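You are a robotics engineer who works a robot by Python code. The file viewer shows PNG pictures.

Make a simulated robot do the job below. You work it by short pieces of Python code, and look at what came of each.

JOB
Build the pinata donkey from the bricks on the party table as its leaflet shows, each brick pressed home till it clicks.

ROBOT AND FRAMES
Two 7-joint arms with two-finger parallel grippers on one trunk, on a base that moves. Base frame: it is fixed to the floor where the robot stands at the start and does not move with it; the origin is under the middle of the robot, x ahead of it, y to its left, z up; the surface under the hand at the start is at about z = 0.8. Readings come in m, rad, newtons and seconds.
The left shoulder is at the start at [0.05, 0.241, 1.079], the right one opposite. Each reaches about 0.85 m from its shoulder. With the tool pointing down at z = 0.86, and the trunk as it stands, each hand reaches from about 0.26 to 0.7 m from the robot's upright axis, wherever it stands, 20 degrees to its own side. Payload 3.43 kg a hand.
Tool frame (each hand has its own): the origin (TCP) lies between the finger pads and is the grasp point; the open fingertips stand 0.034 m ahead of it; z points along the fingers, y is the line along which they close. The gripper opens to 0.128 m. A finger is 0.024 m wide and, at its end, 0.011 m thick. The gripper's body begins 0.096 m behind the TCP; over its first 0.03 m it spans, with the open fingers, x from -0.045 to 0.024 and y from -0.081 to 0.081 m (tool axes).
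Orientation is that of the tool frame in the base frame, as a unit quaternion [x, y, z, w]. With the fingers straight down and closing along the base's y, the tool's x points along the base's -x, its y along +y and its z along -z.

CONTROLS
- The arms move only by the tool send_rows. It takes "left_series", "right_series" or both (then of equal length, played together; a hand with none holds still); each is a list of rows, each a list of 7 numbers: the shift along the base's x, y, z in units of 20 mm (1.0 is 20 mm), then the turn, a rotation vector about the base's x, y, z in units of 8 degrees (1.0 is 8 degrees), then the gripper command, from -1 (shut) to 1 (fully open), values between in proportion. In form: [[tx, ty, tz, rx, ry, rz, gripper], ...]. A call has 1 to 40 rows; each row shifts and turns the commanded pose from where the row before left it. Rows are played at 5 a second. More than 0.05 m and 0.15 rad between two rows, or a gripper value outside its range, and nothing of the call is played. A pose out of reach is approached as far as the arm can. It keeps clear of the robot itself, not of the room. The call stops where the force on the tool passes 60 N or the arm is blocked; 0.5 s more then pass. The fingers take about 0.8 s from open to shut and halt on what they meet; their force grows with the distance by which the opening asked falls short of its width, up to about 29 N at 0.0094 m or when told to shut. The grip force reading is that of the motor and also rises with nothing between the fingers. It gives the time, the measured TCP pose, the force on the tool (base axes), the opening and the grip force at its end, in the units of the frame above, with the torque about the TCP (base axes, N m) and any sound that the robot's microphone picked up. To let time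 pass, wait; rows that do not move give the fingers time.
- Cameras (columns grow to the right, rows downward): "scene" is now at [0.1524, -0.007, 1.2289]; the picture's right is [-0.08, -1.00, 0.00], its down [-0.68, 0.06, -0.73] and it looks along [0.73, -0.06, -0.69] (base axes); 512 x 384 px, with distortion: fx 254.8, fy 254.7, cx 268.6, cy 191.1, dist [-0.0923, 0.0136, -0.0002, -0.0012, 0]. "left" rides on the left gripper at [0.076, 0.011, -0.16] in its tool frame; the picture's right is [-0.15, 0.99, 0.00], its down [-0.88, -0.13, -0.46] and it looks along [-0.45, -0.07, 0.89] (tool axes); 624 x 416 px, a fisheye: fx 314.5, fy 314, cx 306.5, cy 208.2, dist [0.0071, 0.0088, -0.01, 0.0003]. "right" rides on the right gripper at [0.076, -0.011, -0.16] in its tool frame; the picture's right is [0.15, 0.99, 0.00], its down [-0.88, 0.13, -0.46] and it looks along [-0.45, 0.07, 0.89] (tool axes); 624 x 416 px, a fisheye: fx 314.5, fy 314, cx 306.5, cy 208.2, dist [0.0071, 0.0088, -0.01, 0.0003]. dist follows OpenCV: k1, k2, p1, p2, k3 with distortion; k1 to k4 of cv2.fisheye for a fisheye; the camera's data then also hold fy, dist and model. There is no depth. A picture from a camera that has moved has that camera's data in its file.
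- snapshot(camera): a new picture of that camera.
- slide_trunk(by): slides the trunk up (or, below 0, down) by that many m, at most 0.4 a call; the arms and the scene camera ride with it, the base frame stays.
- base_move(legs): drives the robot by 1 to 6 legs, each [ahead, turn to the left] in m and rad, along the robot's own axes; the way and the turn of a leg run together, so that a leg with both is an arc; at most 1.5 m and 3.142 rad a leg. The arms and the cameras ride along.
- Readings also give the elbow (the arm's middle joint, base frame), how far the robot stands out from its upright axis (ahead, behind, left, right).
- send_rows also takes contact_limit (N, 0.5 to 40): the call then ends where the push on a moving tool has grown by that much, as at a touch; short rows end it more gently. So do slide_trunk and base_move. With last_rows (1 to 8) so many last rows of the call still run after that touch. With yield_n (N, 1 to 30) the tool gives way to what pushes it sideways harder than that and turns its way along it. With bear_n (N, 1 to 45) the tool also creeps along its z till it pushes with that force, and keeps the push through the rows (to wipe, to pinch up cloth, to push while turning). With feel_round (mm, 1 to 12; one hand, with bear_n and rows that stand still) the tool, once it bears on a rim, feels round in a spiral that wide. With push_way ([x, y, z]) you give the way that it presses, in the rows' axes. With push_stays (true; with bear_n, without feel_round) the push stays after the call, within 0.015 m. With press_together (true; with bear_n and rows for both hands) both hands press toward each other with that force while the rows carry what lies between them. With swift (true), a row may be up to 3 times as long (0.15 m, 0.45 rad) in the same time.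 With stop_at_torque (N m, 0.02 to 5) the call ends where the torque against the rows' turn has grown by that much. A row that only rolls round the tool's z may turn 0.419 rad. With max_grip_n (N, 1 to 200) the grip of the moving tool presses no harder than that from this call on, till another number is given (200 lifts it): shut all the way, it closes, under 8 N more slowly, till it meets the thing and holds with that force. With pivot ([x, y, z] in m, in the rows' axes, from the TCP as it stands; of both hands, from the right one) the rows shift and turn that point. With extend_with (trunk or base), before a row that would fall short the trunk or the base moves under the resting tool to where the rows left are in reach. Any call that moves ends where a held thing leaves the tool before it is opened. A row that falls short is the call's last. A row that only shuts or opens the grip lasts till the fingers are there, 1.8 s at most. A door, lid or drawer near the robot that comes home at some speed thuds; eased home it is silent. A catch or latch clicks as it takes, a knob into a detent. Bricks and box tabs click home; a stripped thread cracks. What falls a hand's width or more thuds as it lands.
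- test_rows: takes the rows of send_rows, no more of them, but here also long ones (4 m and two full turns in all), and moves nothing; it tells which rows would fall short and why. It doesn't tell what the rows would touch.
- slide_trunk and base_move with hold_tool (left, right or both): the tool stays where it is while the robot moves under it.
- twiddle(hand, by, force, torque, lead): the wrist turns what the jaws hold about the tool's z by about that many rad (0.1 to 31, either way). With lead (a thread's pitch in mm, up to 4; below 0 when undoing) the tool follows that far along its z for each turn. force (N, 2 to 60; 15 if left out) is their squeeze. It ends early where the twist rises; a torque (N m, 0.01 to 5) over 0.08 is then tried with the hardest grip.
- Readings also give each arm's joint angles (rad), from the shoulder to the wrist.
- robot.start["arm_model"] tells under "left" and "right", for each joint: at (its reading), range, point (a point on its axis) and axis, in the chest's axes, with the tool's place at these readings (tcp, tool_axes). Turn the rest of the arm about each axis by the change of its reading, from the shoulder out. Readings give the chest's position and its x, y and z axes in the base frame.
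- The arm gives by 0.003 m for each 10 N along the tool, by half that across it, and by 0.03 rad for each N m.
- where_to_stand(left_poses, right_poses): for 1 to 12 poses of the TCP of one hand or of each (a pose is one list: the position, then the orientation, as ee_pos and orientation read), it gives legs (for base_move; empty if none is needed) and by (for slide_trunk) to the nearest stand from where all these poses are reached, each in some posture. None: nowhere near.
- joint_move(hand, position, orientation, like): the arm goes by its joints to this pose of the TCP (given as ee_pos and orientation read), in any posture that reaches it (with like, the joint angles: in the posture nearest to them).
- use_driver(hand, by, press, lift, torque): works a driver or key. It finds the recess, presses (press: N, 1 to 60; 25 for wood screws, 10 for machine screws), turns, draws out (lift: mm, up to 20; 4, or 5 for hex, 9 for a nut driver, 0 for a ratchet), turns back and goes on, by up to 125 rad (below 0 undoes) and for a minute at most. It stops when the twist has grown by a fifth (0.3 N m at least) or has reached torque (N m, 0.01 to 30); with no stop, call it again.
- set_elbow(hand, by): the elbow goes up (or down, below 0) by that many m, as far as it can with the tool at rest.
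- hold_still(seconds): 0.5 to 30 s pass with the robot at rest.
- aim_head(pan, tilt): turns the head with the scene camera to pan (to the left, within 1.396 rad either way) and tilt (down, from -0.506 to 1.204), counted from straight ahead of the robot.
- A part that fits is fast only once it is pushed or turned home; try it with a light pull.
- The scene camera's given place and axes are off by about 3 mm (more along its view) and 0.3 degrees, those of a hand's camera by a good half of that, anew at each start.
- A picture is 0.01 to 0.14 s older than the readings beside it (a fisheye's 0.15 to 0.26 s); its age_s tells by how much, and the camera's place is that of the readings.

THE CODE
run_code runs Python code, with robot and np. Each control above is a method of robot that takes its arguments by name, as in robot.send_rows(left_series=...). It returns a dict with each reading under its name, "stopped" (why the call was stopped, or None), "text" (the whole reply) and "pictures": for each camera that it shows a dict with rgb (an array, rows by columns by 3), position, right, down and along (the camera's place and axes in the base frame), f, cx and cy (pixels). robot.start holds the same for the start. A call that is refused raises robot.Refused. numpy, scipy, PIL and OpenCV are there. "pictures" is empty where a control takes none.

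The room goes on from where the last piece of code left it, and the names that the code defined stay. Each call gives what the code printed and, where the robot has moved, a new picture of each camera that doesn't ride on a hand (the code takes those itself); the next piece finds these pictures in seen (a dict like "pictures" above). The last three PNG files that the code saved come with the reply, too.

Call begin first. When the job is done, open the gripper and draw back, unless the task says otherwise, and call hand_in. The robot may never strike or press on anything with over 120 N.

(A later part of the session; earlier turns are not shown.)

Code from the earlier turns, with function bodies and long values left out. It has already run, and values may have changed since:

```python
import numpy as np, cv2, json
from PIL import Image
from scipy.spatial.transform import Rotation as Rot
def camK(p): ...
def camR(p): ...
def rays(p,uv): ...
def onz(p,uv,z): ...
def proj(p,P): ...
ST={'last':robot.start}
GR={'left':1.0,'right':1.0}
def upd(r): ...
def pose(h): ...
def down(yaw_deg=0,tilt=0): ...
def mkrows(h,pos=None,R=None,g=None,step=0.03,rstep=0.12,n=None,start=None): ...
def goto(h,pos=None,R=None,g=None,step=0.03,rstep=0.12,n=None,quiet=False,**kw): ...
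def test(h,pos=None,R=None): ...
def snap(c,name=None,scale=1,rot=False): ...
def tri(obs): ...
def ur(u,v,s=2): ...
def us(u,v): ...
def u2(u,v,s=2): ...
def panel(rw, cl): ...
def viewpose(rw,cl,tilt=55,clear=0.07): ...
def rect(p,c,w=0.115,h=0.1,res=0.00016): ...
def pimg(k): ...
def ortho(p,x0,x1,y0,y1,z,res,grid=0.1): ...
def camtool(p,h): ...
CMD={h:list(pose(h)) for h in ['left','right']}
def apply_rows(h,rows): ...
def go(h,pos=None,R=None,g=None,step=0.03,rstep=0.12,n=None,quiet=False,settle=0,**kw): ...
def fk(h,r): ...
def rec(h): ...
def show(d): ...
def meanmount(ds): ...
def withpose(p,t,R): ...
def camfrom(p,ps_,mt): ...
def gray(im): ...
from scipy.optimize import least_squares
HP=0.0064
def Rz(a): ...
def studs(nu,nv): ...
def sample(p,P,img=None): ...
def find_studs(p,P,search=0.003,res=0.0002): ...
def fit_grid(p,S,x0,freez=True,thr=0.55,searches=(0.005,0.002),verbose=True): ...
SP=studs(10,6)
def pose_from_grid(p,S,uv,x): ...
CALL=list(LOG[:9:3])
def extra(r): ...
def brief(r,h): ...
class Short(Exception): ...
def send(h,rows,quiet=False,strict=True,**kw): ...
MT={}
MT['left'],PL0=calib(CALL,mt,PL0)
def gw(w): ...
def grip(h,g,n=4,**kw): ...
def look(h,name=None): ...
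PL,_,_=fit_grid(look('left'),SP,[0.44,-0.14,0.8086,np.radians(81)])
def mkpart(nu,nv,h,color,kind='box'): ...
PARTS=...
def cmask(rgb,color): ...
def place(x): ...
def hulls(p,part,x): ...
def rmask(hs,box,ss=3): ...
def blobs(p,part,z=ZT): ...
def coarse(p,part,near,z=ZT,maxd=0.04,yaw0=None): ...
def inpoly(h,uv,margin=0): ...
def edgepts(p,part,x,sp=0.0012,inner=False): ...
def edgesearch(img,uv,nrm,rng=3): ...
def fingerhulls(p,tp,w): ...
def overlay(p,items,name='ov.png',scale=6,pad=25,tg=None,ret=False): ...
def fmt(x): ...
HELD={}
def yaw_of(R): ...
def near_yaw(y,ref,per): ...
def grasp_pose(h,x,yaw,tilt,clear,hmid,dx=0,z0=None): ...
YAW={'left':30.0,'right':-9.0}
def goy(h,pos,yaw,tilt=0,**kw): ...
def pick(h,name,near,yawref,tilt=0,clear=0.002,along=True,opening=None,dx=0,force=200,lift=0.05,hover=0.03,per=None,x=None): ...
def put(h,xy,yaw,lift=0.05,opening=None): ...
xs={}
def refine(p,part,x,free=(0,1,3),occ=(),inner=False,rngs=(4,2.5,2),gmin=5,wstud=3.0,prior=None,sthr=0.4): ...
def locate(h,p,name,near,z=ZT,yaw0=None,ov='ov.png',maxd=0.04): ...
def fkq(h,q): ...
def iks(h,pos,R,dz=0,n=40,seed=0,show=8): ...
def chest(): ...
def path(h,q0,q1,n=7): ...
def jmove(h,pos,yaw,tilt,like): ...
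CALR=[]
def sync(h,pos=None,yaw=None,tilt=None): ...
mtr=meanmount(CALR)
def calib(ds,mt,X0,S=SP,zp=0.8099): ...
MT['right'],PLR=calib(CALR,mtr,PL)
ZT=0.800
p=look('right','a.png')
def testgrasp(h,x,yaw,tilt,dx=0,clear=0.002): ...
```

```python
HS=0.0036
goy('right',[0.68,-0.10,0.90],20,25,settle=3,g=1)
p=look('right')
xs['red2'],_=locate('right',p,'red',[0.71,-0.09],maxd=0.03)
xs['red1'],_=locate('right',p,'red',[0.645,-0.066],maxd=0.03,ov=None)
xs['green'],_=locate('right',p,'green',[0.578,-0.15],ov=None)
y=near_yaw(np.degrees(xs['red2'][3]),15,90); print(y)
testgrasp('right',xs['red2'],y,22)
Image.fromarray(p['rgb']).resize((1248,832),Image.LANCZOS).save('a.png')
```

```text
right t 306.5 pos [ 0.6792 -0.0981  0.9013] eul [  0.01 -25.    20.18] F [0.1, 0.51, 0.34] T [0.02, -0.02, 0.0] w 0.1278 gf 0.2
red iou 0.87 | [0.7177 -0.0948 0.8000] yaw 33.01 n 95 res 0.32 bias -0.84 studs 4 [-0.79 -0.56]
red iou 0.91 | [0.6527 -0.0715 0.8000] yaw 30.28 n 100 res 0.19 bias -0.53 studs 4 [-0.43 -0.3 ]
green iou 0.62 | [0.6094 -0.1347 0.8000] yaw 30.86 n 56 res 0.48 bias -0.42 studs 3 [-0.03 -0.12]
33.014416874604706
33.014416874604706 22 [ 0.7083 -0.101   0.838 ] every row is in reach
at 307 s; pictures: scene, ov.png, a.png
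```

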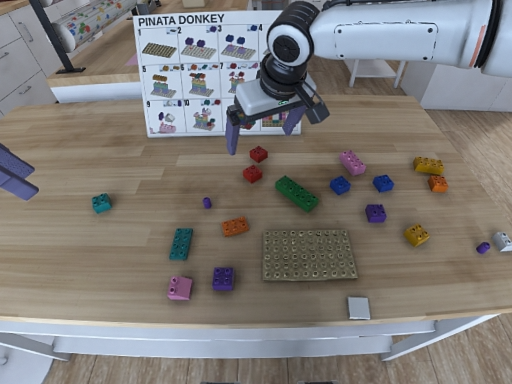

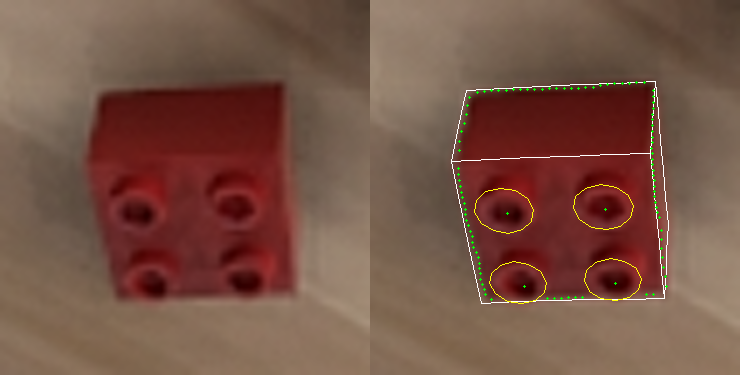

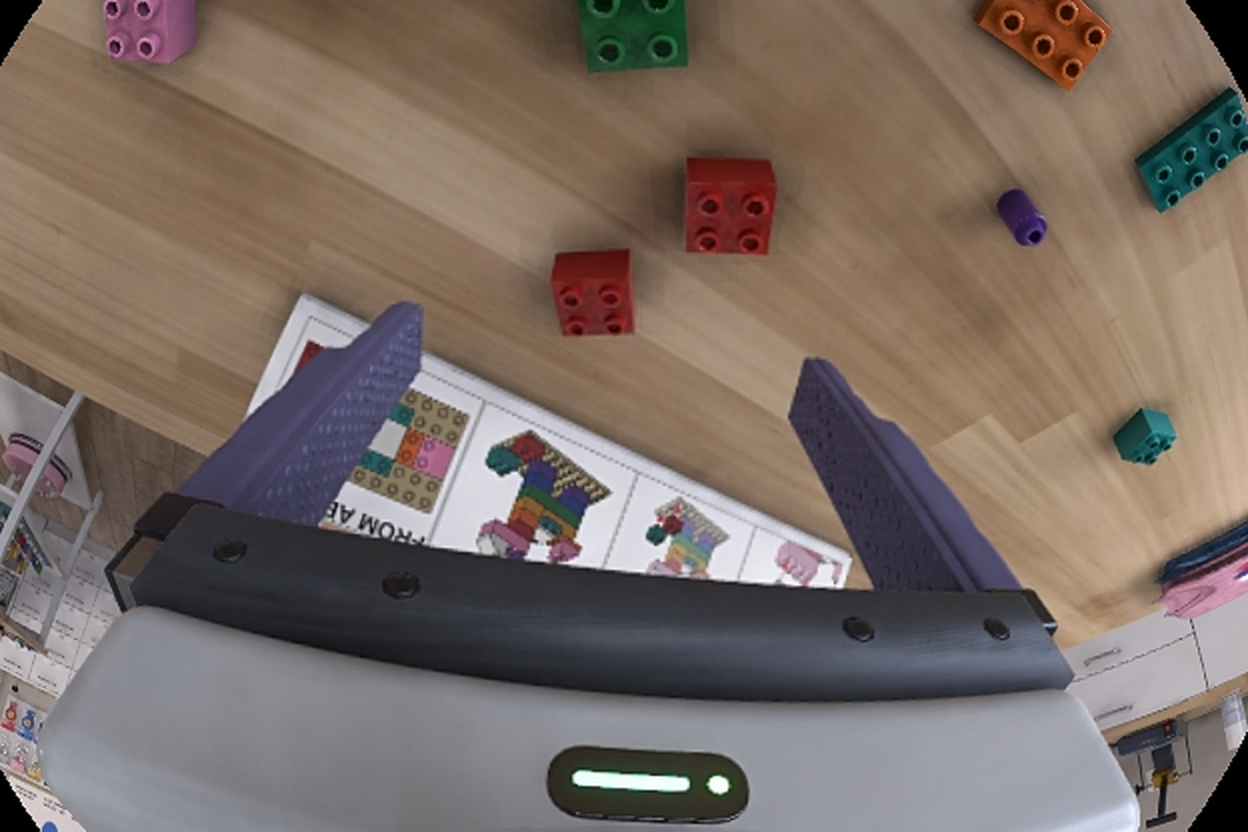

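```python
pick('right','red',xs['red2'],33,tilt=22,x=xs['red2'])
put('right',[0.505,-0.41],0)
goy('right',[0.50,-0.30,0.89],81,0,settle=3,g=gw(0.08))
p=look('right','a.png')
x,_=locate('right',p,'purple',[0.50,-0.30])
```

```text
red iou 0.90 | [0.7181 -0.0938 0.8000] yaw 33.99 n 98 res 0.14 bias -0.45 studs 4 [-0.32 -0.48]
right t 311.9 pos [ 0.7084 -0.0997  0.8371] eul [  0.13 -22.    34.11] F [-0.06, -0.04, 0.07] T [0.01, 0.0, -0.01] w 0.031 gf 28.9
right t 313.4 pos [ 0.7078 -0.1004  0.8884] eul [  0.22 -22.03  34.2 ] F [-0.03, 0.06, 0.52] T [-0.02, 0.01, 0.02] w 0.031 gf 28.7
right t 318.7 pos [ 0.4927 -0.4087  0.8398] eul [ -0.09 -21.79   0.48] F [0.13, -0.08, -0.14] T [0.0, -0.02, 0.01] w 0.031 gf 28.8
right t 321.3 pos [ 0.4929 -0.4084  0.8887] eul [ -0.09 -21.79   0.48] F [-0.1, 0.9, 0.7] T [0.0, 0.0, -0.02] w 0.0476 gf 0.0
right t 324.6 pos [ 0.4979 -0.2974  0.8903] eul [-0.09  0.07 81.4 ] F [0.08, 0.03, 0.18] T [-0.03, 0.0, -0.04] w 0.0796 gf 0.2
purple iou 0.71 | [0.5000 -0.2968 0.8000] yaw 80.51 n 97 res 0.28 bias -0.12 studs 0 [0. 0.]
at 325 s; pictures: scene, a.png, ov.png
```

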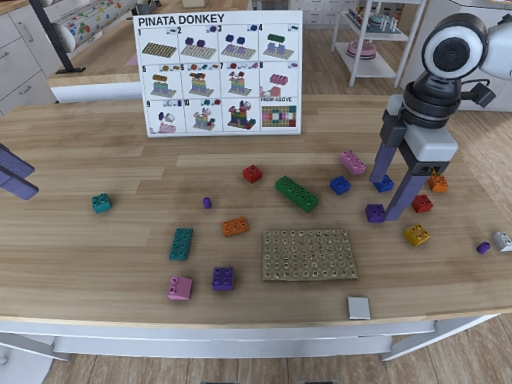

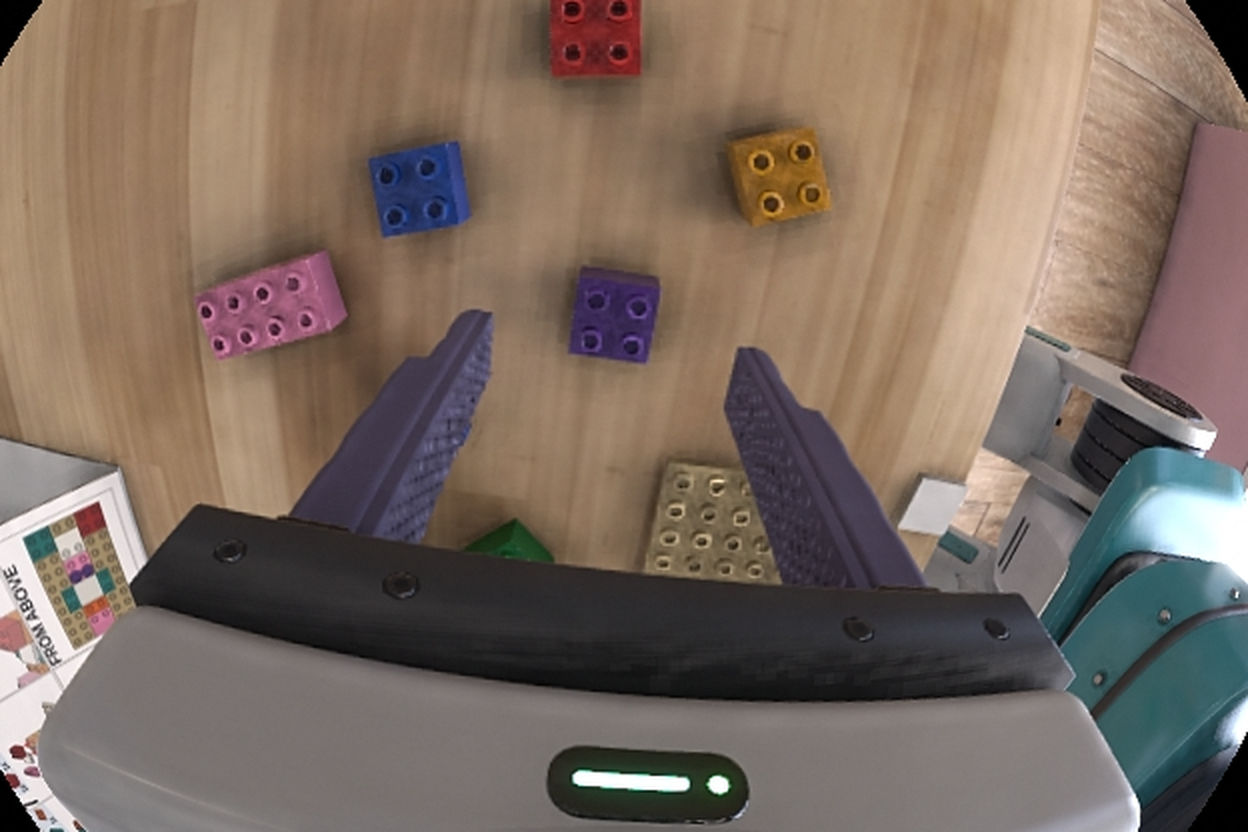

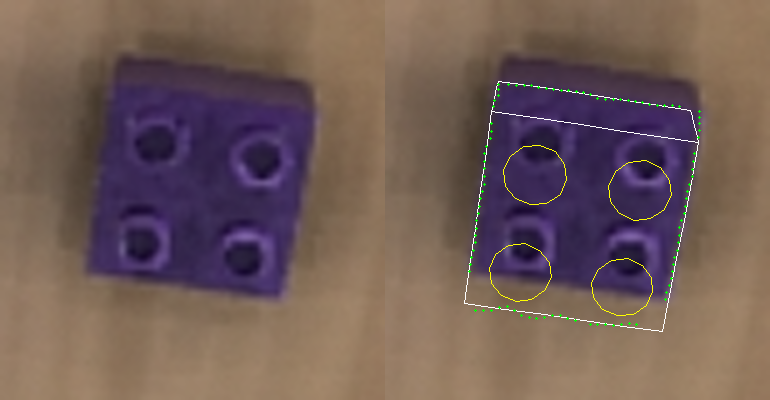

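```python
def studmaps(p,P,search,res=0.0003):
    m=int(0.0056/res); n=int(search/res)+m; g=np.arange(-n,n+1)*res
    xx,yy=np.meshgrid(g,g,indexing='ij'); gt=np.arange(-m,m+1)*res; rr=np.hypot(*np.meshgrid(gt,gt))
    T=(-1.0*np.clip((0.0029-rr)/0.001+.5,0,1)+0.75*np.exp(-((rr-0.0040)/0.0009)**2)).astype(np.float32)
    G=p['rgb'].astype(np.float32).max(2)
    return np.array([cv2.matchTemplate(sample(p,np.stack([c[0]+xx,c[1]+yy,np.full_like(xx,c[2])],-1),G).astype(np.float32),T,cv2.TM_CCOEFF_NORMED) for c in P]),(np.arange(2*(n-m)+1)-(n-m))*res
def studinit(p,part,x,search=0.006,dyaws=(-8,-4,0,4,8)):
    if not len(part['S']): return x,1.0
    best=(-9,x)
    for dy in (dyaws if len(part['S'])>1 else (0,)):
        y=np.array(x,float); y[3]+=np.radians(dy)*(1 if part['nu']<3 else 0.4); R,t=place(y)
        M,g=studmaps(p,(part['S']+[0,0,HS])@R.T+t,search); M=M.mean(0); i,j=np.unravel_index(M.argmax(),M.shape)
        if M[i,j]>best[0]: y[0]+=g[i]; y[1]+=g[j]; best=(M[i,j],y)
    return best[1],best[0]
def locate(h,p,name,near,z=ZT,yaw0=None,ov='ov.png',maxd=0.04):
    part=PARTS[name]; x,iou=coarse(p,part,np.array(near),z,maxd,yaw0)
    x1,sc=studinit(p,part,x)
    x2,inf=refine(p,part,x1 if sc>0.45 else x,occ=fingerhulls(p,CMD[h],ST['last'][h+'_width']),rngs=(2.5,2,2) if len(part['S']) and sc>0.45 else (4,2.5,2))
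    print(name,'iou %.2f stud %.2f'%(iou,sc),'|',fmt(x2),'n',inf['n'],'res %.2f bias %.2f'%(inf['res'],inf['bias']),'studs',inf['ns'],inf['sres'].round(2))
    if ov: overlay(p,[(part,x2)],ov,tg=inf['tgt'],scale=5,pad=15)
    if inf['ns']<len(part['S'])*0.5: iou=0
    return x2,iou
x,_=locate('right',p,'purple',[0.50,-0.30])
sync('right')
pick('right','purple',x,81,x=x,clear=0.0065)
```

```text
purple iou 0.71 stud 0.79 | [0.4991 -0.3018 0.8000] yaw 80.60 n 106 res 0.13 bias -0.29 studs 4 [-0.3  -0.32]
purple iou 0.67 stud 0.80 | [0.4989 -0.2996 0.8000] yaw 81.02 n 106 res 0.14 bias -0.35 studs 4 [-0.25 -0.31]
right t 330.6 pos [ 0.4988 -0.2999  0.8405] eul [ 0.01 -0.16 81.24] F [-0.18, -0.26, 0.11] T [-0.03, -0.01, -0.01] w 0.0304 gf 28.4
right t 332.2 pos [ 0.498  -0.2984  0.8897] eul [ 0.01 -0.16 81.24] F [0.1, 0.35, -0.22] T [0.01, 0.02, 0.0] w 0.0304 gf 28.8
at 332 s; pictures: scene, ov.png
```

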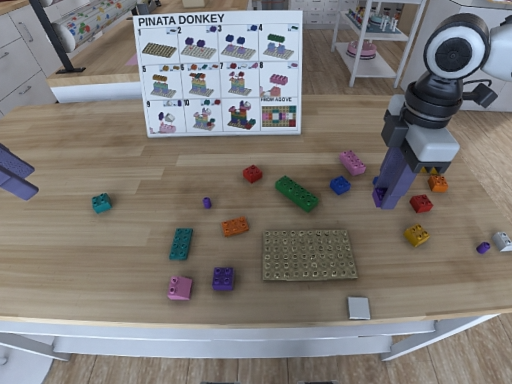

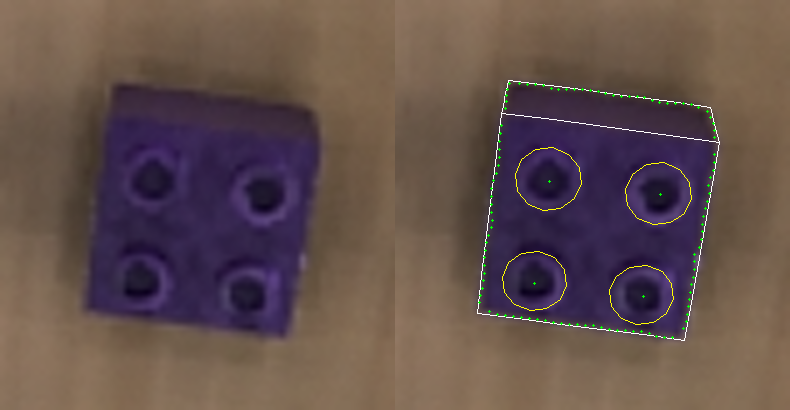

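```python
MODEL=[]   # (name,u,v,z,yaw) in plate coordinates, z from the plate's underside
PX=np.array([PLR[0],PLR[1],ZT,PLR[3],0,0])
def toworld(PXx,u,v,z,yaw=0):
    R,t=place(PXx); return np.r_[R@[u,v,z]+t,PXx[3]+yaw,0,0]
def model_items(PXx): return [(PARTS[n],toworld(PXx,u,v,z,yw)) for n,u,v,z,yw in MODEL]
def bodyhull(p,tp):
    t,R=tp; P=np.array([[x,y,z] for x in(-0.045,0.024) for y in np.linspace(-0.085,0.085,9) for z in(-0.096,-0.11)])
    return cv2.convexHull(proj(p,R.apply(P)+t).astype(np.float32))[:,0]
def visible_studs(p,PXx,occ):
    R,t=place(PXx); S=[SP+[0,0,HP+HS]]; own=[np.full(60,-1)]
    for k,(n,u,v,z,yw) in enumerate(MODEL):
        s=PARTS[n]['S']
        if len(s): S.append((s+[0,0,HS])@Rz(yw).T+[u,v,z]); own.append(np.full(len(s),k))
    S=np.concatenate(S); own=np.concatenate(own); uv=proj(p,S@R.T+t); ok=(uv[:,0]>10)&(uv[:,1]>10)&(uv[:,0]<613)&(uv[:,1]<405)
    for h in occ: ok&=~inpoly(h,uv,6)
    for k,(pt,x) in enumerate(model_items(PXx)):
        top=MODEL[k][3]+pt['h']
        ok&=~(inpoly(hulls(p,pt,x)[0],uv,5)&(own!=k)&(S[:,2]<top))
    return S[ok]
def fit_model(p,PXx,occ,searches=(0.004,0.0015),verbose=True):
    x=np.array(PXx,float); x[2]=ZT; x[4:]=0
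    for s in searches:
        S=visible_studs(p,x,occ); R,t=place(x); uv,sc=find_studs(p,S@R.T+t,s); ok=sc>0.55; S,uv=S[ok],uv[ok]
        if len(S)<6: raise RuntimeError('too few studs %d'%len(S))
        def f(v):
            R,t=place(v); return np.r_[(proj(p,S@R.T+t)-uv).ravel()/0.25,(v[2]-ZT)/0.0005,v[4:]/0.0015]
        o=least_squares(f,x,loss='soft_l1',f_scale=1.5,x_scale=[1e-3]*3+[1e-2]*3); x=o.x
    rs=np.linalg.norm(o.fun[:-3].reshape(-1,2),axis=1)*0.25
    if verbose: print(' plate',fmt(x),'n',len(S),'res %.2f'%np.median(rs))
    return x,S,uv
def set_inhand(h):
    H=HELD[h]; R=down(H['yaw'],H['tilt']); x=H['x']; c=R.inv().apply(x[:3]-H['pos']); c[1]=0
    part=PARTS[H['name']]
    H['c']=c; H['dyaw']=0.0 if part['kind']=='round' else np.radians(np.round((np.degrees(x[3])-H['yaw'])/90)*90)
def held_x(h):
    H=HELD[h]; t,R=CMD[h]; return np.r_[t+R.apply(H['c']),np.radians(yaw_of(R))+H['dyaw']]
def fit_held(h,p,update=True):
    H=HELD[h]; part=PARTS[H['name']]; x0=held_x(h); occ=fingerhulls(p,CMD[h],H['wid']+0.001)
    xe,inf=refine(p,part,x0,occ=[o for o in occ],wstud=0,rngs=(3,2))
    if len(part['S']):
        x1,sc=studinit(p,part,x0,0.004,dyaws=(0,)); R,t=place(x1); S=part['S']+[0,0,HS]; uv,s=find_studs(p,S@R.T+t,0.0015); ok=s>0.4
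        def f(v): return np.r_[(proj(p,S[ok]@Rz(v[2]).T+[v[0],v[1],x0[2]])-uv[ok]).ravel()/0.25,(v[2]-x0[3])/0.008]
        o=least_squares(f,x1[[0,1,3]],loss='soft_l1',f_scale=1.5,x_scale=[1e-3,1e-3,1e-2]); x=np.array([o.x[0],o.x[1],x0[2],o.x[2]]); ns=ok.sum()
    else: x=xe; ns=0; sc=0
    t,R=CMD[h]; c=R.inv().apply(x[:3]-t)
    print(' held in tool',(c*1000).round(2),'dyaw %.2f'%np.degrees(near_yaw(x[3]-x0[3],0,2*np.pi)),'studs',ns,'%.2f'%sc,'| edges',(R.inv().apply(xe[:3]-t)*1000).round(2),'n',inf['n'])
    return x
def measure(h,tgt,ov=None):
    global PX
    H=HELD[h]; part=PARTS[H['name']]; p=look(h); xh=fit_held(h,p)
    occ=fingerhulls(p,CMD[h],H['wid'])+[hulls(p,part,xh)[0],bodyhull(p,CMD[h])]
    PX,S,uv=fit_model(p,PX,occ)
    T=toworld(PX,*tgt); e=T[:3]-xh[:3]; sym=2*np.pi if part['kind']=='slope' else part['sym']
    ey=0.0 if part['kind']=='round' else near_yaw(T[3]-xh[3],0,sym)
    print(' error u,v,z mm',(Rz(PX[3]).T@e*1000).round(2),'yaw %.2f'%np.degrees(ey))
    if ov: overlay(p,[(part,xh),(PARTS['plate'],PX)]+model_items(PX),ov,scale=3,pad=10,tg=uv)
    return e,ey,p
def hover_pose(h,tgt,gap):
    H=HELD[h]; T=toworld(PX,*tgt); part=PARTS[H['name']]
    per=360 if part['kind']=='slope' else np.degrees(part['sym'])
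    yaw=H.get('wyaw',81) if part['kind']=='round' else near_yaw(np.degrees(T[3]-H['dyaw']),H.get('wyaw',81),per)
    R=down(yaw,H['tilt']); return T[:3]+[0,0,gap]-R.apply(H['c']),yaw
def align(h,tgt,gap=0.0065,tol=0.00025,n=5,ov='a.png'):
    for k in range(n):
        e,ey,p=measure(h,tgt,ov)
        if np.linalg.norm(e[:2])<tol and abs(ey)<np.radians(0.5) and abs(e[2]+gap)<0.001: return True
        if np.linalg.norm(e[:2])>0.008: raise RuntimeError('large error')
        dy=np.degrees(ey) if abs(ey)>np.radians(0.25) else 0
        dz=e[2]+gap if abs(e[2]+gap)>0.0007 else 0
        goy(h,CMD[h][0]+[e[0],e[1],dz],YAW[h]+dy,HELD[h]['tilt'],step=0.01,settle=3,quiet=True)
    return False
set_inhand('right'); print(HELD['right'])
tgt=(0.016,0,HP,0)
pos,yaw=hover_pose('right',tgt,0.03); goy('right',np.r_[pos[:2],CMD['right'][0][2]],yaw,quiet=True); go('right',pos,settle=3,quiet=True)
measure('right',tgt,'b.png')
pos,yaw=hover_pose('right',tgt,0.0065); goy('right',pos,yaw,step=0.01,settle=3)
print(align('right',tgt))
```

```text
{'name': 'purple', 'x': array([ 0.4989, -0.2996,  0.8   ,  1.4141]), 'pos': array([ 0.4989, -0.2996,  0.8405]), 'yaw': np.float64(81.02355587782942), 'tilt': 0, 'wid': 0.032, 'clear': 0.0065, 'c': array([0.    , 0.    , 0.0405]), 'dyaw': np.float64(0.0)}
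 held in tool [ 0.01  0.3  40.5 ] dyaw -0.25 studs 4 0.56 | edges [ 0.6   0.65 40.5 ] n 68
 plate [0.4389 -0.1422 0.8007] yaw 81.61 rp 0.01 0.00 n 35 res 0.19
 error u,v,z mm [  0.64   0.45 -29.31] yaw 0.54
right t 336.3 pos [ 0.4436 -0.1258  0.8539] eul [-0.07 -0.09 81.56] F [0.22, 0.16, -0.29] T [-0.01, 0.03, 0.03] w 0.0304 gf 28.7
 held in tool [-0.   0.3 40.5] dyaw -0.33 studs 4 0.50 | edges [ 0.09  0.12 40.5 ] n 58
 plate [0.4381 -0.1422 0.8004] yaw 81.45 rp 0.02 0.01 n 36 res 0.18
 error u,v,z mm [-0.2   0.47 -6.76] yaw 0.17
 held in tool [ 0.06  0.27 40.5 ] dyaw -0.19 studs 4 0.48 | edges [ 0.14  0.11 40.5 ] n 58
 plate [0.4377 -0.1423 0.8002] yaw 81.38 rp 0.02 0.01 n 35 res 0.19
 error u,v,z mm [-0.09  0.37 -7.03] yaw -0.03
 held in tool [-0.2   0.43 40.5 ] dyaw -0.69 studs 3 0.42 | edges [ 0.15  0.15 40.5 ] n 58
 plate [0.4383 -0.1426 0.8003] yaw 81.37 rp -0.00 -0.02 n 36 res 0.21
 error u,v,z mm [-0.44 -0.81 -6.87] yaw 0.45
 held in tool [-0.12  0.35 40.5 ] dyaw -0.48 studs 3 0.54 | edges [ 0.06  0.13 40.5 ] n 58
 plate [0.4391 -0.1421 0.8003] yaw 81.36 rp 0.00 -0.03 n 37 res 0.18
 error u,v,z mm [ 0.73 -0.62 -6.9 ] yaw -0.23
 held in tool [-0.23  0.35 40.5 ] dyaw -0.53 studs 3 0.53 | edges [ 0.08  0.04 40.5 ] n 58
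 plate [0.4386 -0.1423 0.8003] yaw 81.33 rp 0.01 -0.02 n 36 res 0.21
 error u,v,z mm [-0.42  0.43 -6.91] yaw -0.20
False
at 341 s; pictures: scene, b.png, a.png
```

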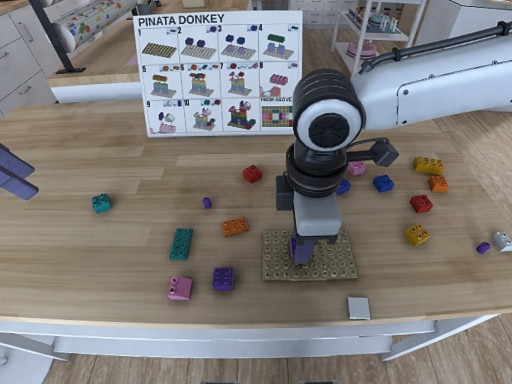

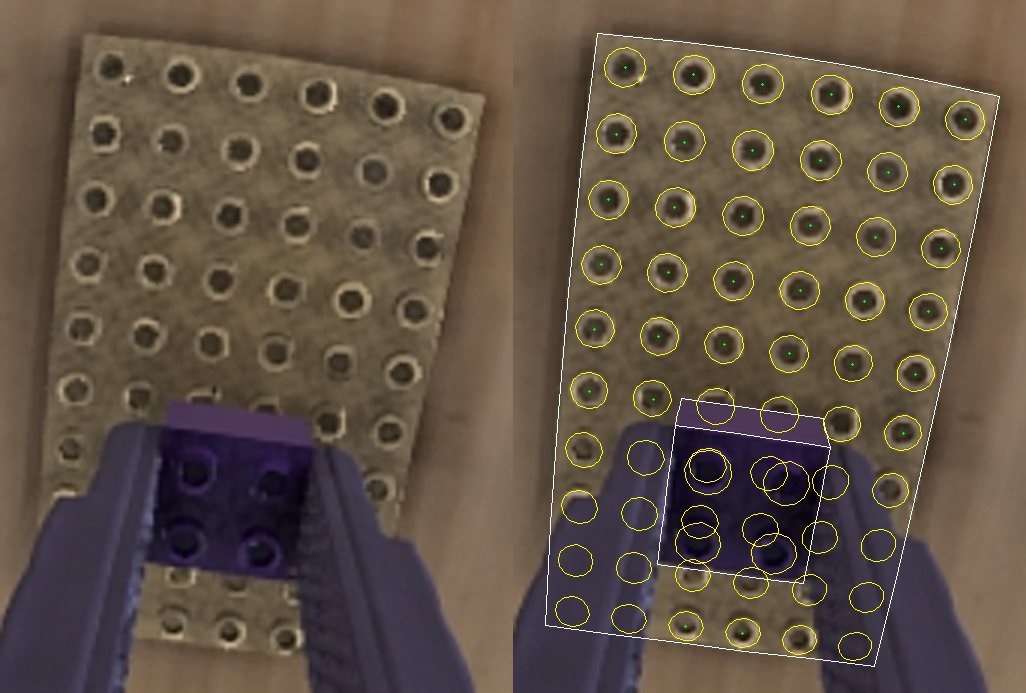

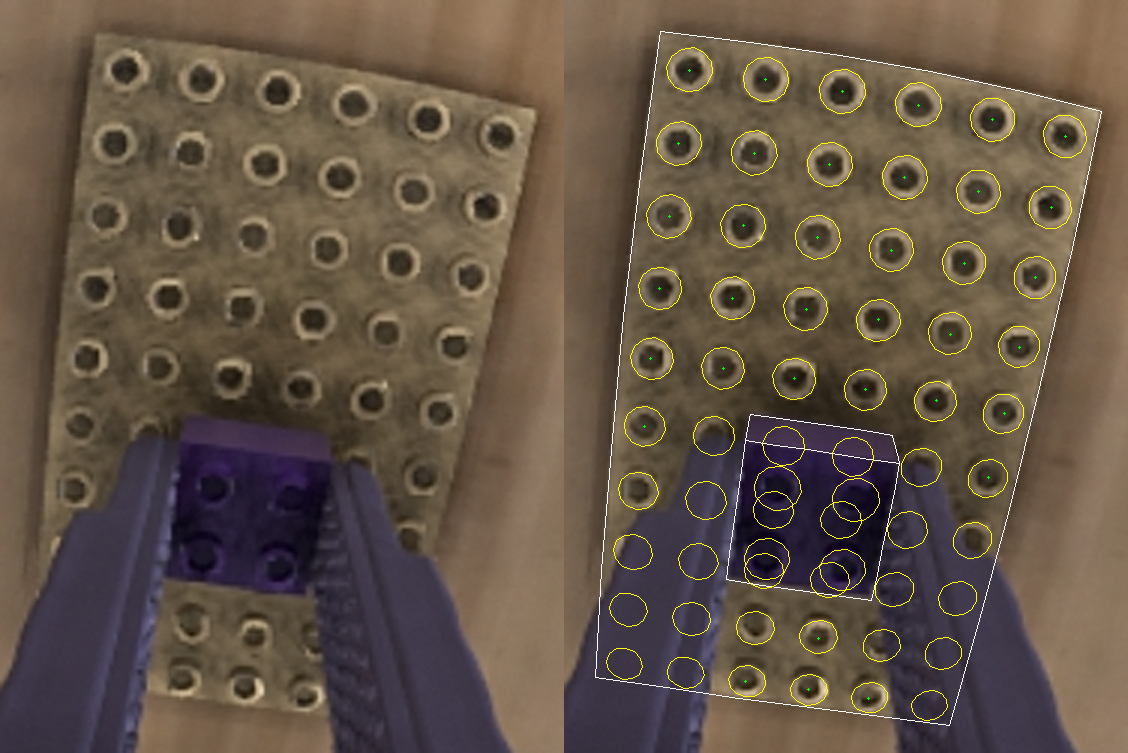

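```python
def fit_held(h,p,update=True):
    H=HELD[h]; part=PARTS[H['name']]; x0=held_x(h); occ=fingerhulls(p,CMD[h],H['wid']+0.001); t,R=CMD[h]
    x1,sc=studinit(p,part,x0,0.003,dyaws=(0,)) if len(part['S']) else (x0,0)
    if sc<0.45: x1=x0
    xe,inf=refine(p,part,x1,occ=occ,wstud=0,rngs=(2.5,2)); ce=R.inv().apply(xe[:3]-t); cs=None; ns=0; ys=np.nan
    if len(part['S']):
        Rr,tt=place(x1); S=part['S']+[0,0,HS]; uv,s=find_studs(p,S@Rr.T+tt,0.0015); ok=s>0.45; ns=ok.sum()
        if ns:
            def f(v): return np.r_[(proj(p,S[ok]@Rz(v[2]).T+[v[0],v[1],x0[2]])-uv[ok]).ravel()/0.25,(v[2]-x0[3])/0.008]
            o=least_squares(f,x1[[0,1,3]],loss='soft_l1',f_scale=1.5,x_scale=[1e-3,1e-3,1e-2]); cs=R.inv().apply(np.r_[o.x[:2],x0[2]]-t); ys=np.degrees(o.x[2]-x0[3])
    c=ce if cs is None else (ce+cs)/2
    H.setdefault('obs',[]).append(c); H['c']=np.mean(H['obs'][-4:],0)
    print(' held: edges',(ce*1000).round(2),'%.1f'%np.degrees(xe[3]-x0[3]),'n',inf['n'],'studs',None if cs is None else (cs*1000).round(2),'%.1f'%ys,ns,'%.2f'%sc,end='')
    return held_x(h)
def align(h,tgt,gap=0.0065,tol=0.0004,n=7,ov='a.png'):
    for k in range(n):
        e,ey,p=measure(h,tgt,ov)
        if np.linalg.norm(e[:2])<tol and abs(ey)<np.radians(0.5) and abs(e[2]+gap)<0.0012: return e
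        if np.linalg.norm(e[:2])>0.008: raise RuntimeError('large error')
        dy=np.degrees(ey) if abs(ey)>np.radians(0.4) else 0
        dz=e[2]+gap if abs(e[2]+gap)>0.001 else 0
        g=0.9 if np.linalg.norm(e[:2])>0.0012 else 0.6
        goy(h,CMD[h][0]+[e[0]*g,e[1]*g,dz],YAW[h]+dy,HELD[h]['tilt'],step=0.01,settle=3,quiet=True)
    return None
e=align('right',tgt); print(e)
if e is not None:
    zs=CMD['right'][0][2]+e[2]; print('seated z',zs)
    for dz in [0.005,0.004,0.003,0.002,0.001,0.0]:
        r=go('right',np.r_[CMD['right'][0][:2],zs+dz],settle=3,quiet=True)
        print(dz,r['right_ee_pos'],r['right_mean force'],r['right_wrist_torque'])
    measure('right',tgt,'a.png')
```

```text
held: edges [ 0.1   0.04 40.5 ] -0.2 n 58 studs [-0.08  0.36 40.5 ] -0.4 3 0.52 plate [0.4385 -0.1417 0.8004] yaw 81.32 rp 0.01 -0.04 n 37 res 0.20
 error u,v,z mm [ 0.84  0.37 -6.74] yaw -0.74
 held: edges [ 0.09  0.07 40.5 ] -0.4 n 59 studs [-0.12  0.37 40.5 ] -1.1 3 0.49 plate [0.4379 -0.1417 0.8003] yaw 81.17 rp -0.01 -0.01 n 35 res 0.15
 error u,v,z mm [ 0.21  0.71 -6.9 ] yaw -0.15
 held: edges [ 0.19  0.24 40.5 ] 0.1 n 59 studs [-0.36  0.47 40.5 ] 0.0 1 0.43 plate [0.4385 -0.1422 0.8003] yaw 81.11 rp 0.02 -0.01 n 37 res 0.17
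 error u,v,z mm [-0.29 -0.49 -6.85] yaw -0.21
 held: edges [ 0.14  0.19 40.5 ] -0.1 n 58 studs [-0.07  0.25 40.5 ] -0.4 4 0.54 plate [0.4387 -0.1423 0.8003] yaw 81.13 rp 0.01 -0.00 n 36 res 0.21
 error u,v,z mm [-0.18 -0.39 -6.9 ] yaw -0.18
 held: edges [ 0.15  0.05 40.5 ] -0.2 n 59 studs [-0.05  0.21 40.5 ] 0.2 2 0.45 plate [0.4389 -0.1424 0.8002] yaw 81.15 rp 0.03 -0.01 n 35 res 0.21
 error u,v,z mm [-0.2  -0.36 -6.98] yaw -0.17
 held: edges [ 0.09  0.22 40.5 ] 0.1 n 58 studs [ 0.13  0.43 40.5 ] -0.3 2 0.45 plate [0.4383 -0.1415 0.8003] yaw 81.16 rp 0.01 0.00 n 36 res 0.16
 error u,v,z mm [ 0.74  0.63 -6.86] yaw -0.16
 held: edges [ 0.1  0.3 40.5] 0.1 n 58 studs [-0.08  0.23 40.5 ] -0.3 4 0.55 plate [0.4384 -0.1416 0.8003] yaw 81.12 rp 0.00 -0.01 n 36 res 0.18
 error u,v,z mm [ 0.25  0.13 -6.86] yaw -0.19
[-0.0001  0.0003 -0.0069]
seated z 0.8472354844062385
0.005 [0.4411, -0.1268, 0.8525] [0.4, 0.03, -0.31] [-0.03, 0.0, 0.0]
0.004 [0.4407, -0.1262, 0.8514] [-0.16, -0.13, -0.23] [-0.01, 0.02, 0.02]
0.003 [0.4407, -0.1261, 0.8513] [0.21, -0.05, 2.59] [-0.03, -0.05, -0.02]
0.002 [0.4407, -0.1261, 0.8513] [-0.15, -1.05, 4.78] [-0.02, -0.04, -0.05]
0.001 [0.4408, -0.1258, 0.8513] [-1.04, -1.3, 7.38] [-0.01, -0.08, -0.05]
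0.0 [0.4408, -0.1257, 0.8512] [-1.12, -1.11, 9.62] [-0.06, -0.05, -0.01]
 held: edges [ 0.02  0.17 40.5 ] 0.2 n 58 studs [-0.07  0.06 40.5 ] -0.2 3 0.54 plate [0.4394 -0.1418 0.7968] yaw 81.19 rp -0.01 -0.02 n 36 res 0.17
 error u,v,z mm [ 0.18 -0.83 -3.53] yaw -0.13
at 352 s; pictures: scene, a.png
```

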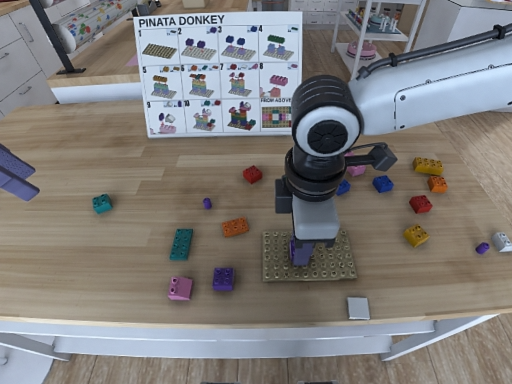

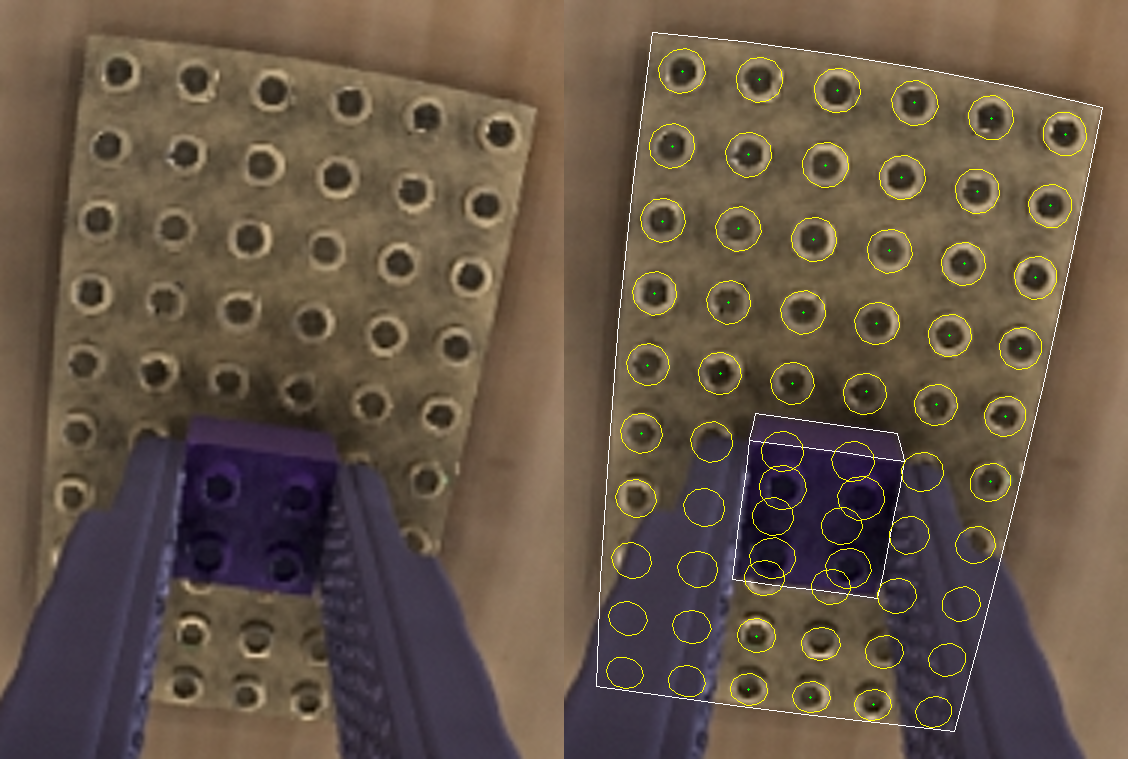

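```python
for dz in [-0.0015,-0.003,-0.0045]:
    r=go('right',np.r_[CMD['right'][0][:2],zs+dz],settle=3,quiet=True,strict=False) if False else upd(robot.send_rows(right_series=[[0,0,-0.0015/0.02,0,0,0,-1]]+[[0,0,0,0,0,0,-1]]*3))
    CMD['right'][0]=CMD['right'][0]+[0,0,-0.0015]
    print(dz,r['right_ee_pos'],r['right_mean force'],r['right_wrist_torque'],extra(r))
    if extra(r): break
```

```text
-0.0015 [0.4407, -0.1257, 0.8512] [-1.65, -1.54, 12.0] [-0.05, -0.1, -0.02] []
-0.003 [0.4407, -0.1257, 0.8512] [-2.09, -2.53, 16.56] [-0.08, -0.13, 0.03] []
-0.0045 [0.4404, -0.126, 0.8502] [-2.73, -2.62, 18.83] [-0.08, -0.12, -0.02] []
at 354 s; pictures: scene
```

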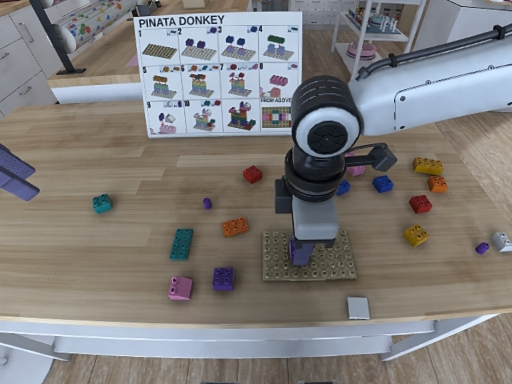

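```python
def measure(h,tgt,ov=None,loaded=False):
    global PX
    H=HELD[h]; part=PARTS[H['name']]; keep=CMD[h]
    if loaded: CMD[h]=list(pose(h))
    try:
        p=look(h); xh=fit_held(h,p)
        occ=fingerhulls(p,CMD[h],H['wid'])+[hulls(p,part,xh)[0],bodyhull(p,CMD[h])]
        PXn,S,uv=fit_model(p,PX,occ)
    finally: CMD[h]=keep
    if not loaded: PX=PXn
    T=toworld(PXn,*tgt); e=T[:3]-xh[:3]; sym=2*np.pi if part['kind']=='slope' else part['sym']
    ey=0.0 if part['kind']=='round' else near_yaw(T[3]-xh[3],0,sym)
    print(' error u,v,z mm',(Rz(PXn[3]).T@e*1000).round(2),'yaw %.2f'%np.degrees(ey))
    if ov: overlay(p,[(part,xh),(PARTS['plate'],PXn)]+model_items(PXn),ov,scale=3,pad=10,tg=uv)
    return e,ey,p
measure('right',tgt,'a.png',loaded=True)
print(ST['last']['text'])
```

```text
held: edges [ 0.04  0.32 40.5 ] 0.4 n 58 studs [ 0.26  0.48 40.5 ] -0.0 3 0.56 plate [0.4390 -0.1417 0.7996] yaw 81.26 rp 0.01 -0.08 n 36 res 0.20
 error u,v,z mm [ 0.2  -0.9  -3.64] yaw -0.07
clock: 354.3
left_ee_pos: [0.5492, 0.301, 0.9817]
left_orientation: [0.496, 0.859, -0.064, 0.115]
left_force: [-0.3, -0.2, -0.3]
left_mean force: [-0.28, 0.1, 0.04]
left_wrist_torque: [0.0, 0.01, -0.01]
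left_width: 0.0477
left_finger_force: 0.0
left_joint angles: [1.492, 1.419, -1.058, 1.897, 1.803, -1.742, -0.354]
left_elbow: [0.2912, 0.5038, 1.0825]
right_ee_pos: [0.4404, -0.126, 0.8502]
right_orientation: [-0.652, 0.759, -0.003, 0.004]
right_force: [-2.6, -2.3, 18.8]
right_mean force: [-2.73, -2.62, 18.83]
right_wrist_torque: [-0.08, -0.12, -0.02]
right_width: 0.0304
right_finger_force: 29.0
right_joint angles: [1.95, 0.375, -1.943, 2.0, 1.801, -1.227, -0.061]
right_elbow: [0.3598, -0.4011, 1.1828]
right joints allow a turn about the tool's z of: [3.665, -2.967]
trunk travel left (down, up): [-0.25, 0.151]
robot x, y, heading: [0.0882, -0.0128, -0.159]
stands out: [0.451, 0.28, 0.607, 0.401]
chest position: [0.0895, -0.0141, 1.0811]
chest axes: [[0.9873, -0.1588, 0.0014], [0.1588, 0.9873, 0.0001], [-0.0014, 0.0001, 1.0]]
head pan, tilt: [-0.002, 0.85]
stops so far: 1
at 354 s; pictures: a.png
```

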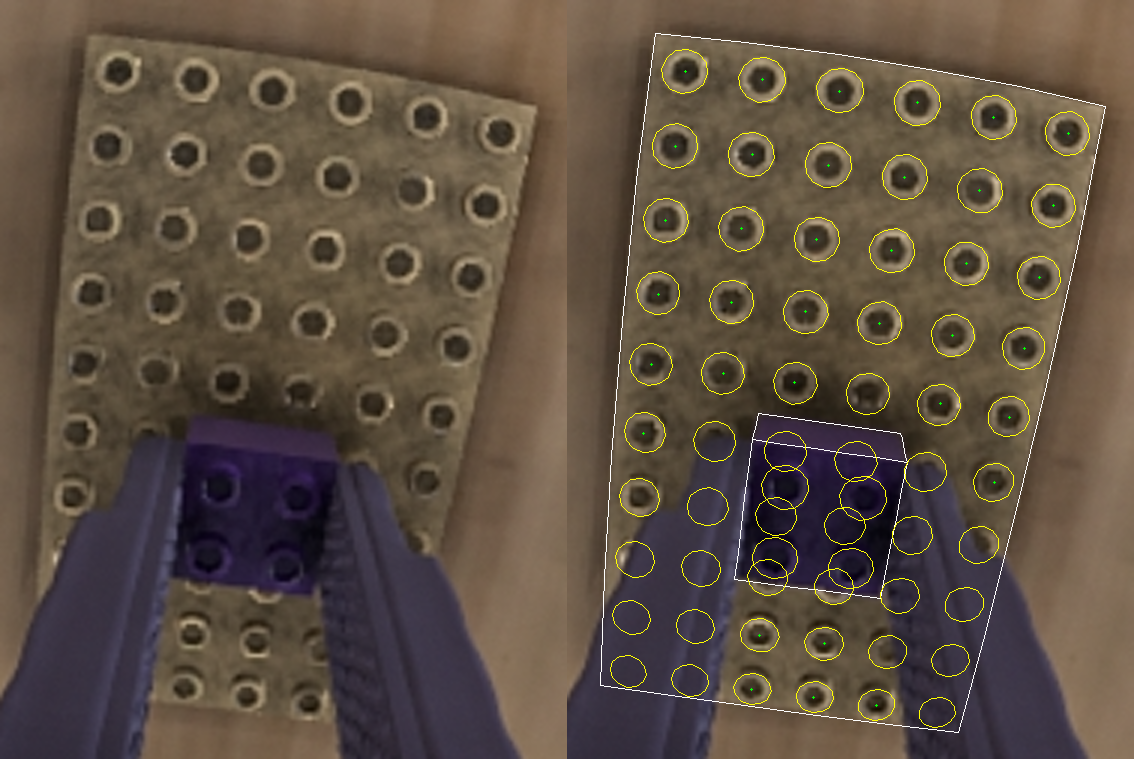

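```python
e=align('right',tgt,gap=0.0048,n=1) if False else None
go('right',np.r_[CMD['right'][0][:2],zs+0.005],step=0.004,settle=3)
HELD['right']['obs']=[]
e=align('right',tgt,gap=0.0048,tol=0.00035)
def feel(h,force=20,rad=2,n=5,**kw):
    r=upd(robot.send_rows(**{h+'_series':[[0,0,0,0,0,0,GR[h]]]*n},bear_n=force,feel_round=rad,**kw))
    print(extra(r)); brief(r,h); CMD[h]=list(pose(h)); return r
r=feel('right',20,2)
measure('right',tgt,'a.png',loaded=True);
```

```text
right t 355.6 pos [ 0.4406 -0.1274  0.8522] eul [-0.07 -0.09 81.49] F [0.26, -0.1, -0.02] T [0.01, -0.01, 0.0] w 0.0304 gf 29.0
 held: edges [ 0.02  0.14 40.5 ] 0.3 n 58 studs [-0.07  0.44 40.5 ] -0.4 3 0.51 plate [0.4395 -0.1417 0.8005] yaw 81.10 rp 0.02 -0.07 n 37 res 0.17
 error u,v,z mm [ 0.23 -1.04 -4.77] yaw -0.22
 held: edges [ 0.04  0.05 40.5 ] 0.0 n 58 studs [ 0.02  0.3  40.5 ] 0.1 4 0.57 plate [0.4390 -0.1415 0.8003] yaw 81.12 rp 0.00 -0.07 n 35 res 0.18
 error u,v,z mm [ 0.26  0.18 -5.  ] yaw -0.20
['the right tool went since the first touch: [0.0005, -0.0001, -0.0029]', 'heard: click', 'stopped in row 5 (right hand): it sank and bears again, or is held from two sides; the commanded pose is now the measured one']
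right t 368.0 pos [ 0.4415 -0.1262  0.8473] eul [-0.31 -0.18 82.3 ] F [-0.07, -0.02, 7.54] T [0.0, -0.01, 0.0] w 0.0304 gf 29.0
 held: edges [ 0.1   0.21 40.5 ] 0.0 n 58 studs [ 0.25  0.41 40.5 ] 0.0 3 0.55 plate [0.4394 -0.1419 0.8006] yaw 82.67 rp -0.03 -0.06 n 35 res 0.16
 error u,v,z mm [0.09 0.04 0.24] yaw 0.38
at 368 s; pictures: scene, a.png
```

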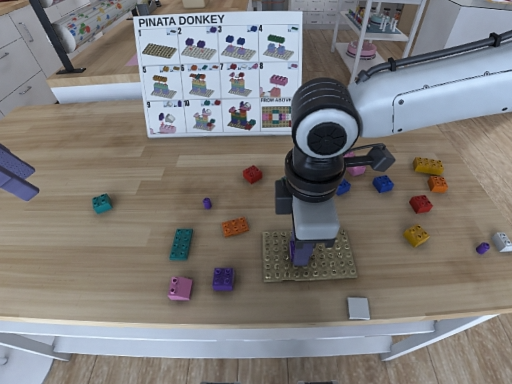

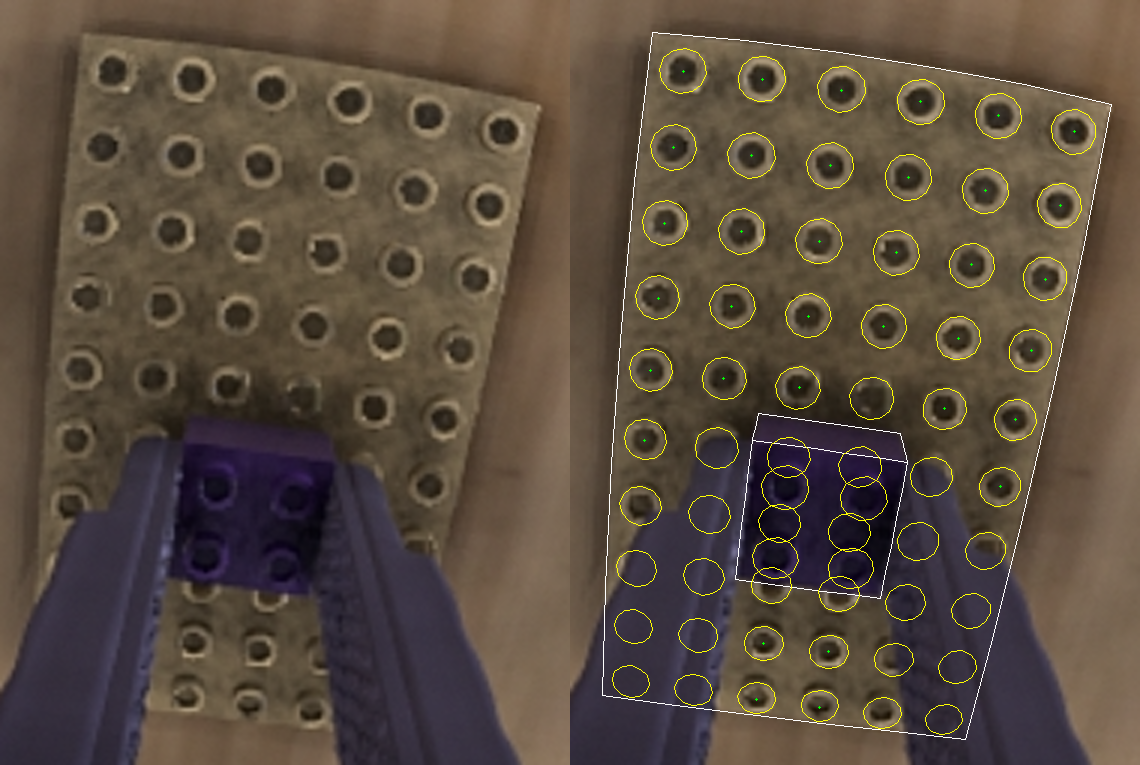

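```python
def release(h,tgt,lift=0.05,opening=None,ov='a.png',check=True):
    global PX
    H=HELD[h]
    send(h,[[0,0,0,0,0,0,gw(opening or H['wid']+0.012)]]*3,quiet=True,strict=False)
    go(h,CMD[h][0]+[0,0,lift],step=0.01,settle=1,quiet=True)
    MODEL.append((H['name'],)+tuple(tgt)); del HELD[h]
    grip(h,gw(0.1),n=2,quiet=True); sync(h,CMD[h][0],round(yaw_of(CMD[h][1]),2)+360*round((YAW[h]-yaw_of(CMD[h][1]))/360),H['tilt'])
    if check: checklast(h,ov)
def checklast(h,ov='a.png',k=-1):
    global PX
    p=look(h); PX,S,uv=fit_model(p,PX,fingerhulls(p,CMD[h],ST['last'][h+'_width'])+[bodyhull(p,CMD[h])])
    pt,x=model_items(PX)[k]
    if len(pt['S']):
        R,t=place(x); P=(pt['S']+[0,0,HS])@R.T+t; u,sc=find_studs(p,P,0.003); Q=np.array([onz(p,[a],b[2])[0] for a,b in zip(u,P)])
        print(' stud offsets u,v mm',((Q-P)@Rz(PX[3])*1000)[sc>0.45][:,:2].round(1).tolist())
    if ov: overlay(p,[(PARTS['plate'],PX)]+model_items(PX),ov,scale=3,pad=10)
    return p
PX[3]=np.radians(82.6)
release('right',tgt)
goy('right',[0.415,0.01,0.90],81,settle=3,quiet=True)
pick('right','purple',[0.415,0.01],81,clear=0.0065)
```

```text
plate [0.4385 -0.1419 0.8009] yaw 82.68 rp 0.02 -0.05 n 54 res 0.20
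 stud offsets u,v mm [[-0.1, -0.2], [-0.1, 0.2], [0.0, -0.0], [0.0, -0.2]]
purple iou 0.73 stud 0.74 | [0.4151 0.0086 0.8000] yaw 81.03 n 106 res 0.20 bias -0.41 studs 4 [-0.32 -0.36]
purple iou 0.72 stud 0.76 | [0.4154 0.0083 0.8000] yaw 81.17 n 106 res 0.15 bias -0.29 studs 4 [-0.33 -0.42]
right t 379.7 pos [0.4153 0.0075 0.8404] eul [ 0.09 -0.07 81.4 ] F [-0.23, 0.2, 0.23] T [0.0, -0.03, -0.03] w 0.0302 gf 29.3
right t 381.2 pos [0.4156 0.0074 0.8893] eul [ 0.01 -0.16 81.24] F [-0.21, -0.4, 0.25] T [-0.01, -0.05, 0.0] w 0.0302 gf 28.9
at 381 s; pictures: scene, a.png, ov.png
```

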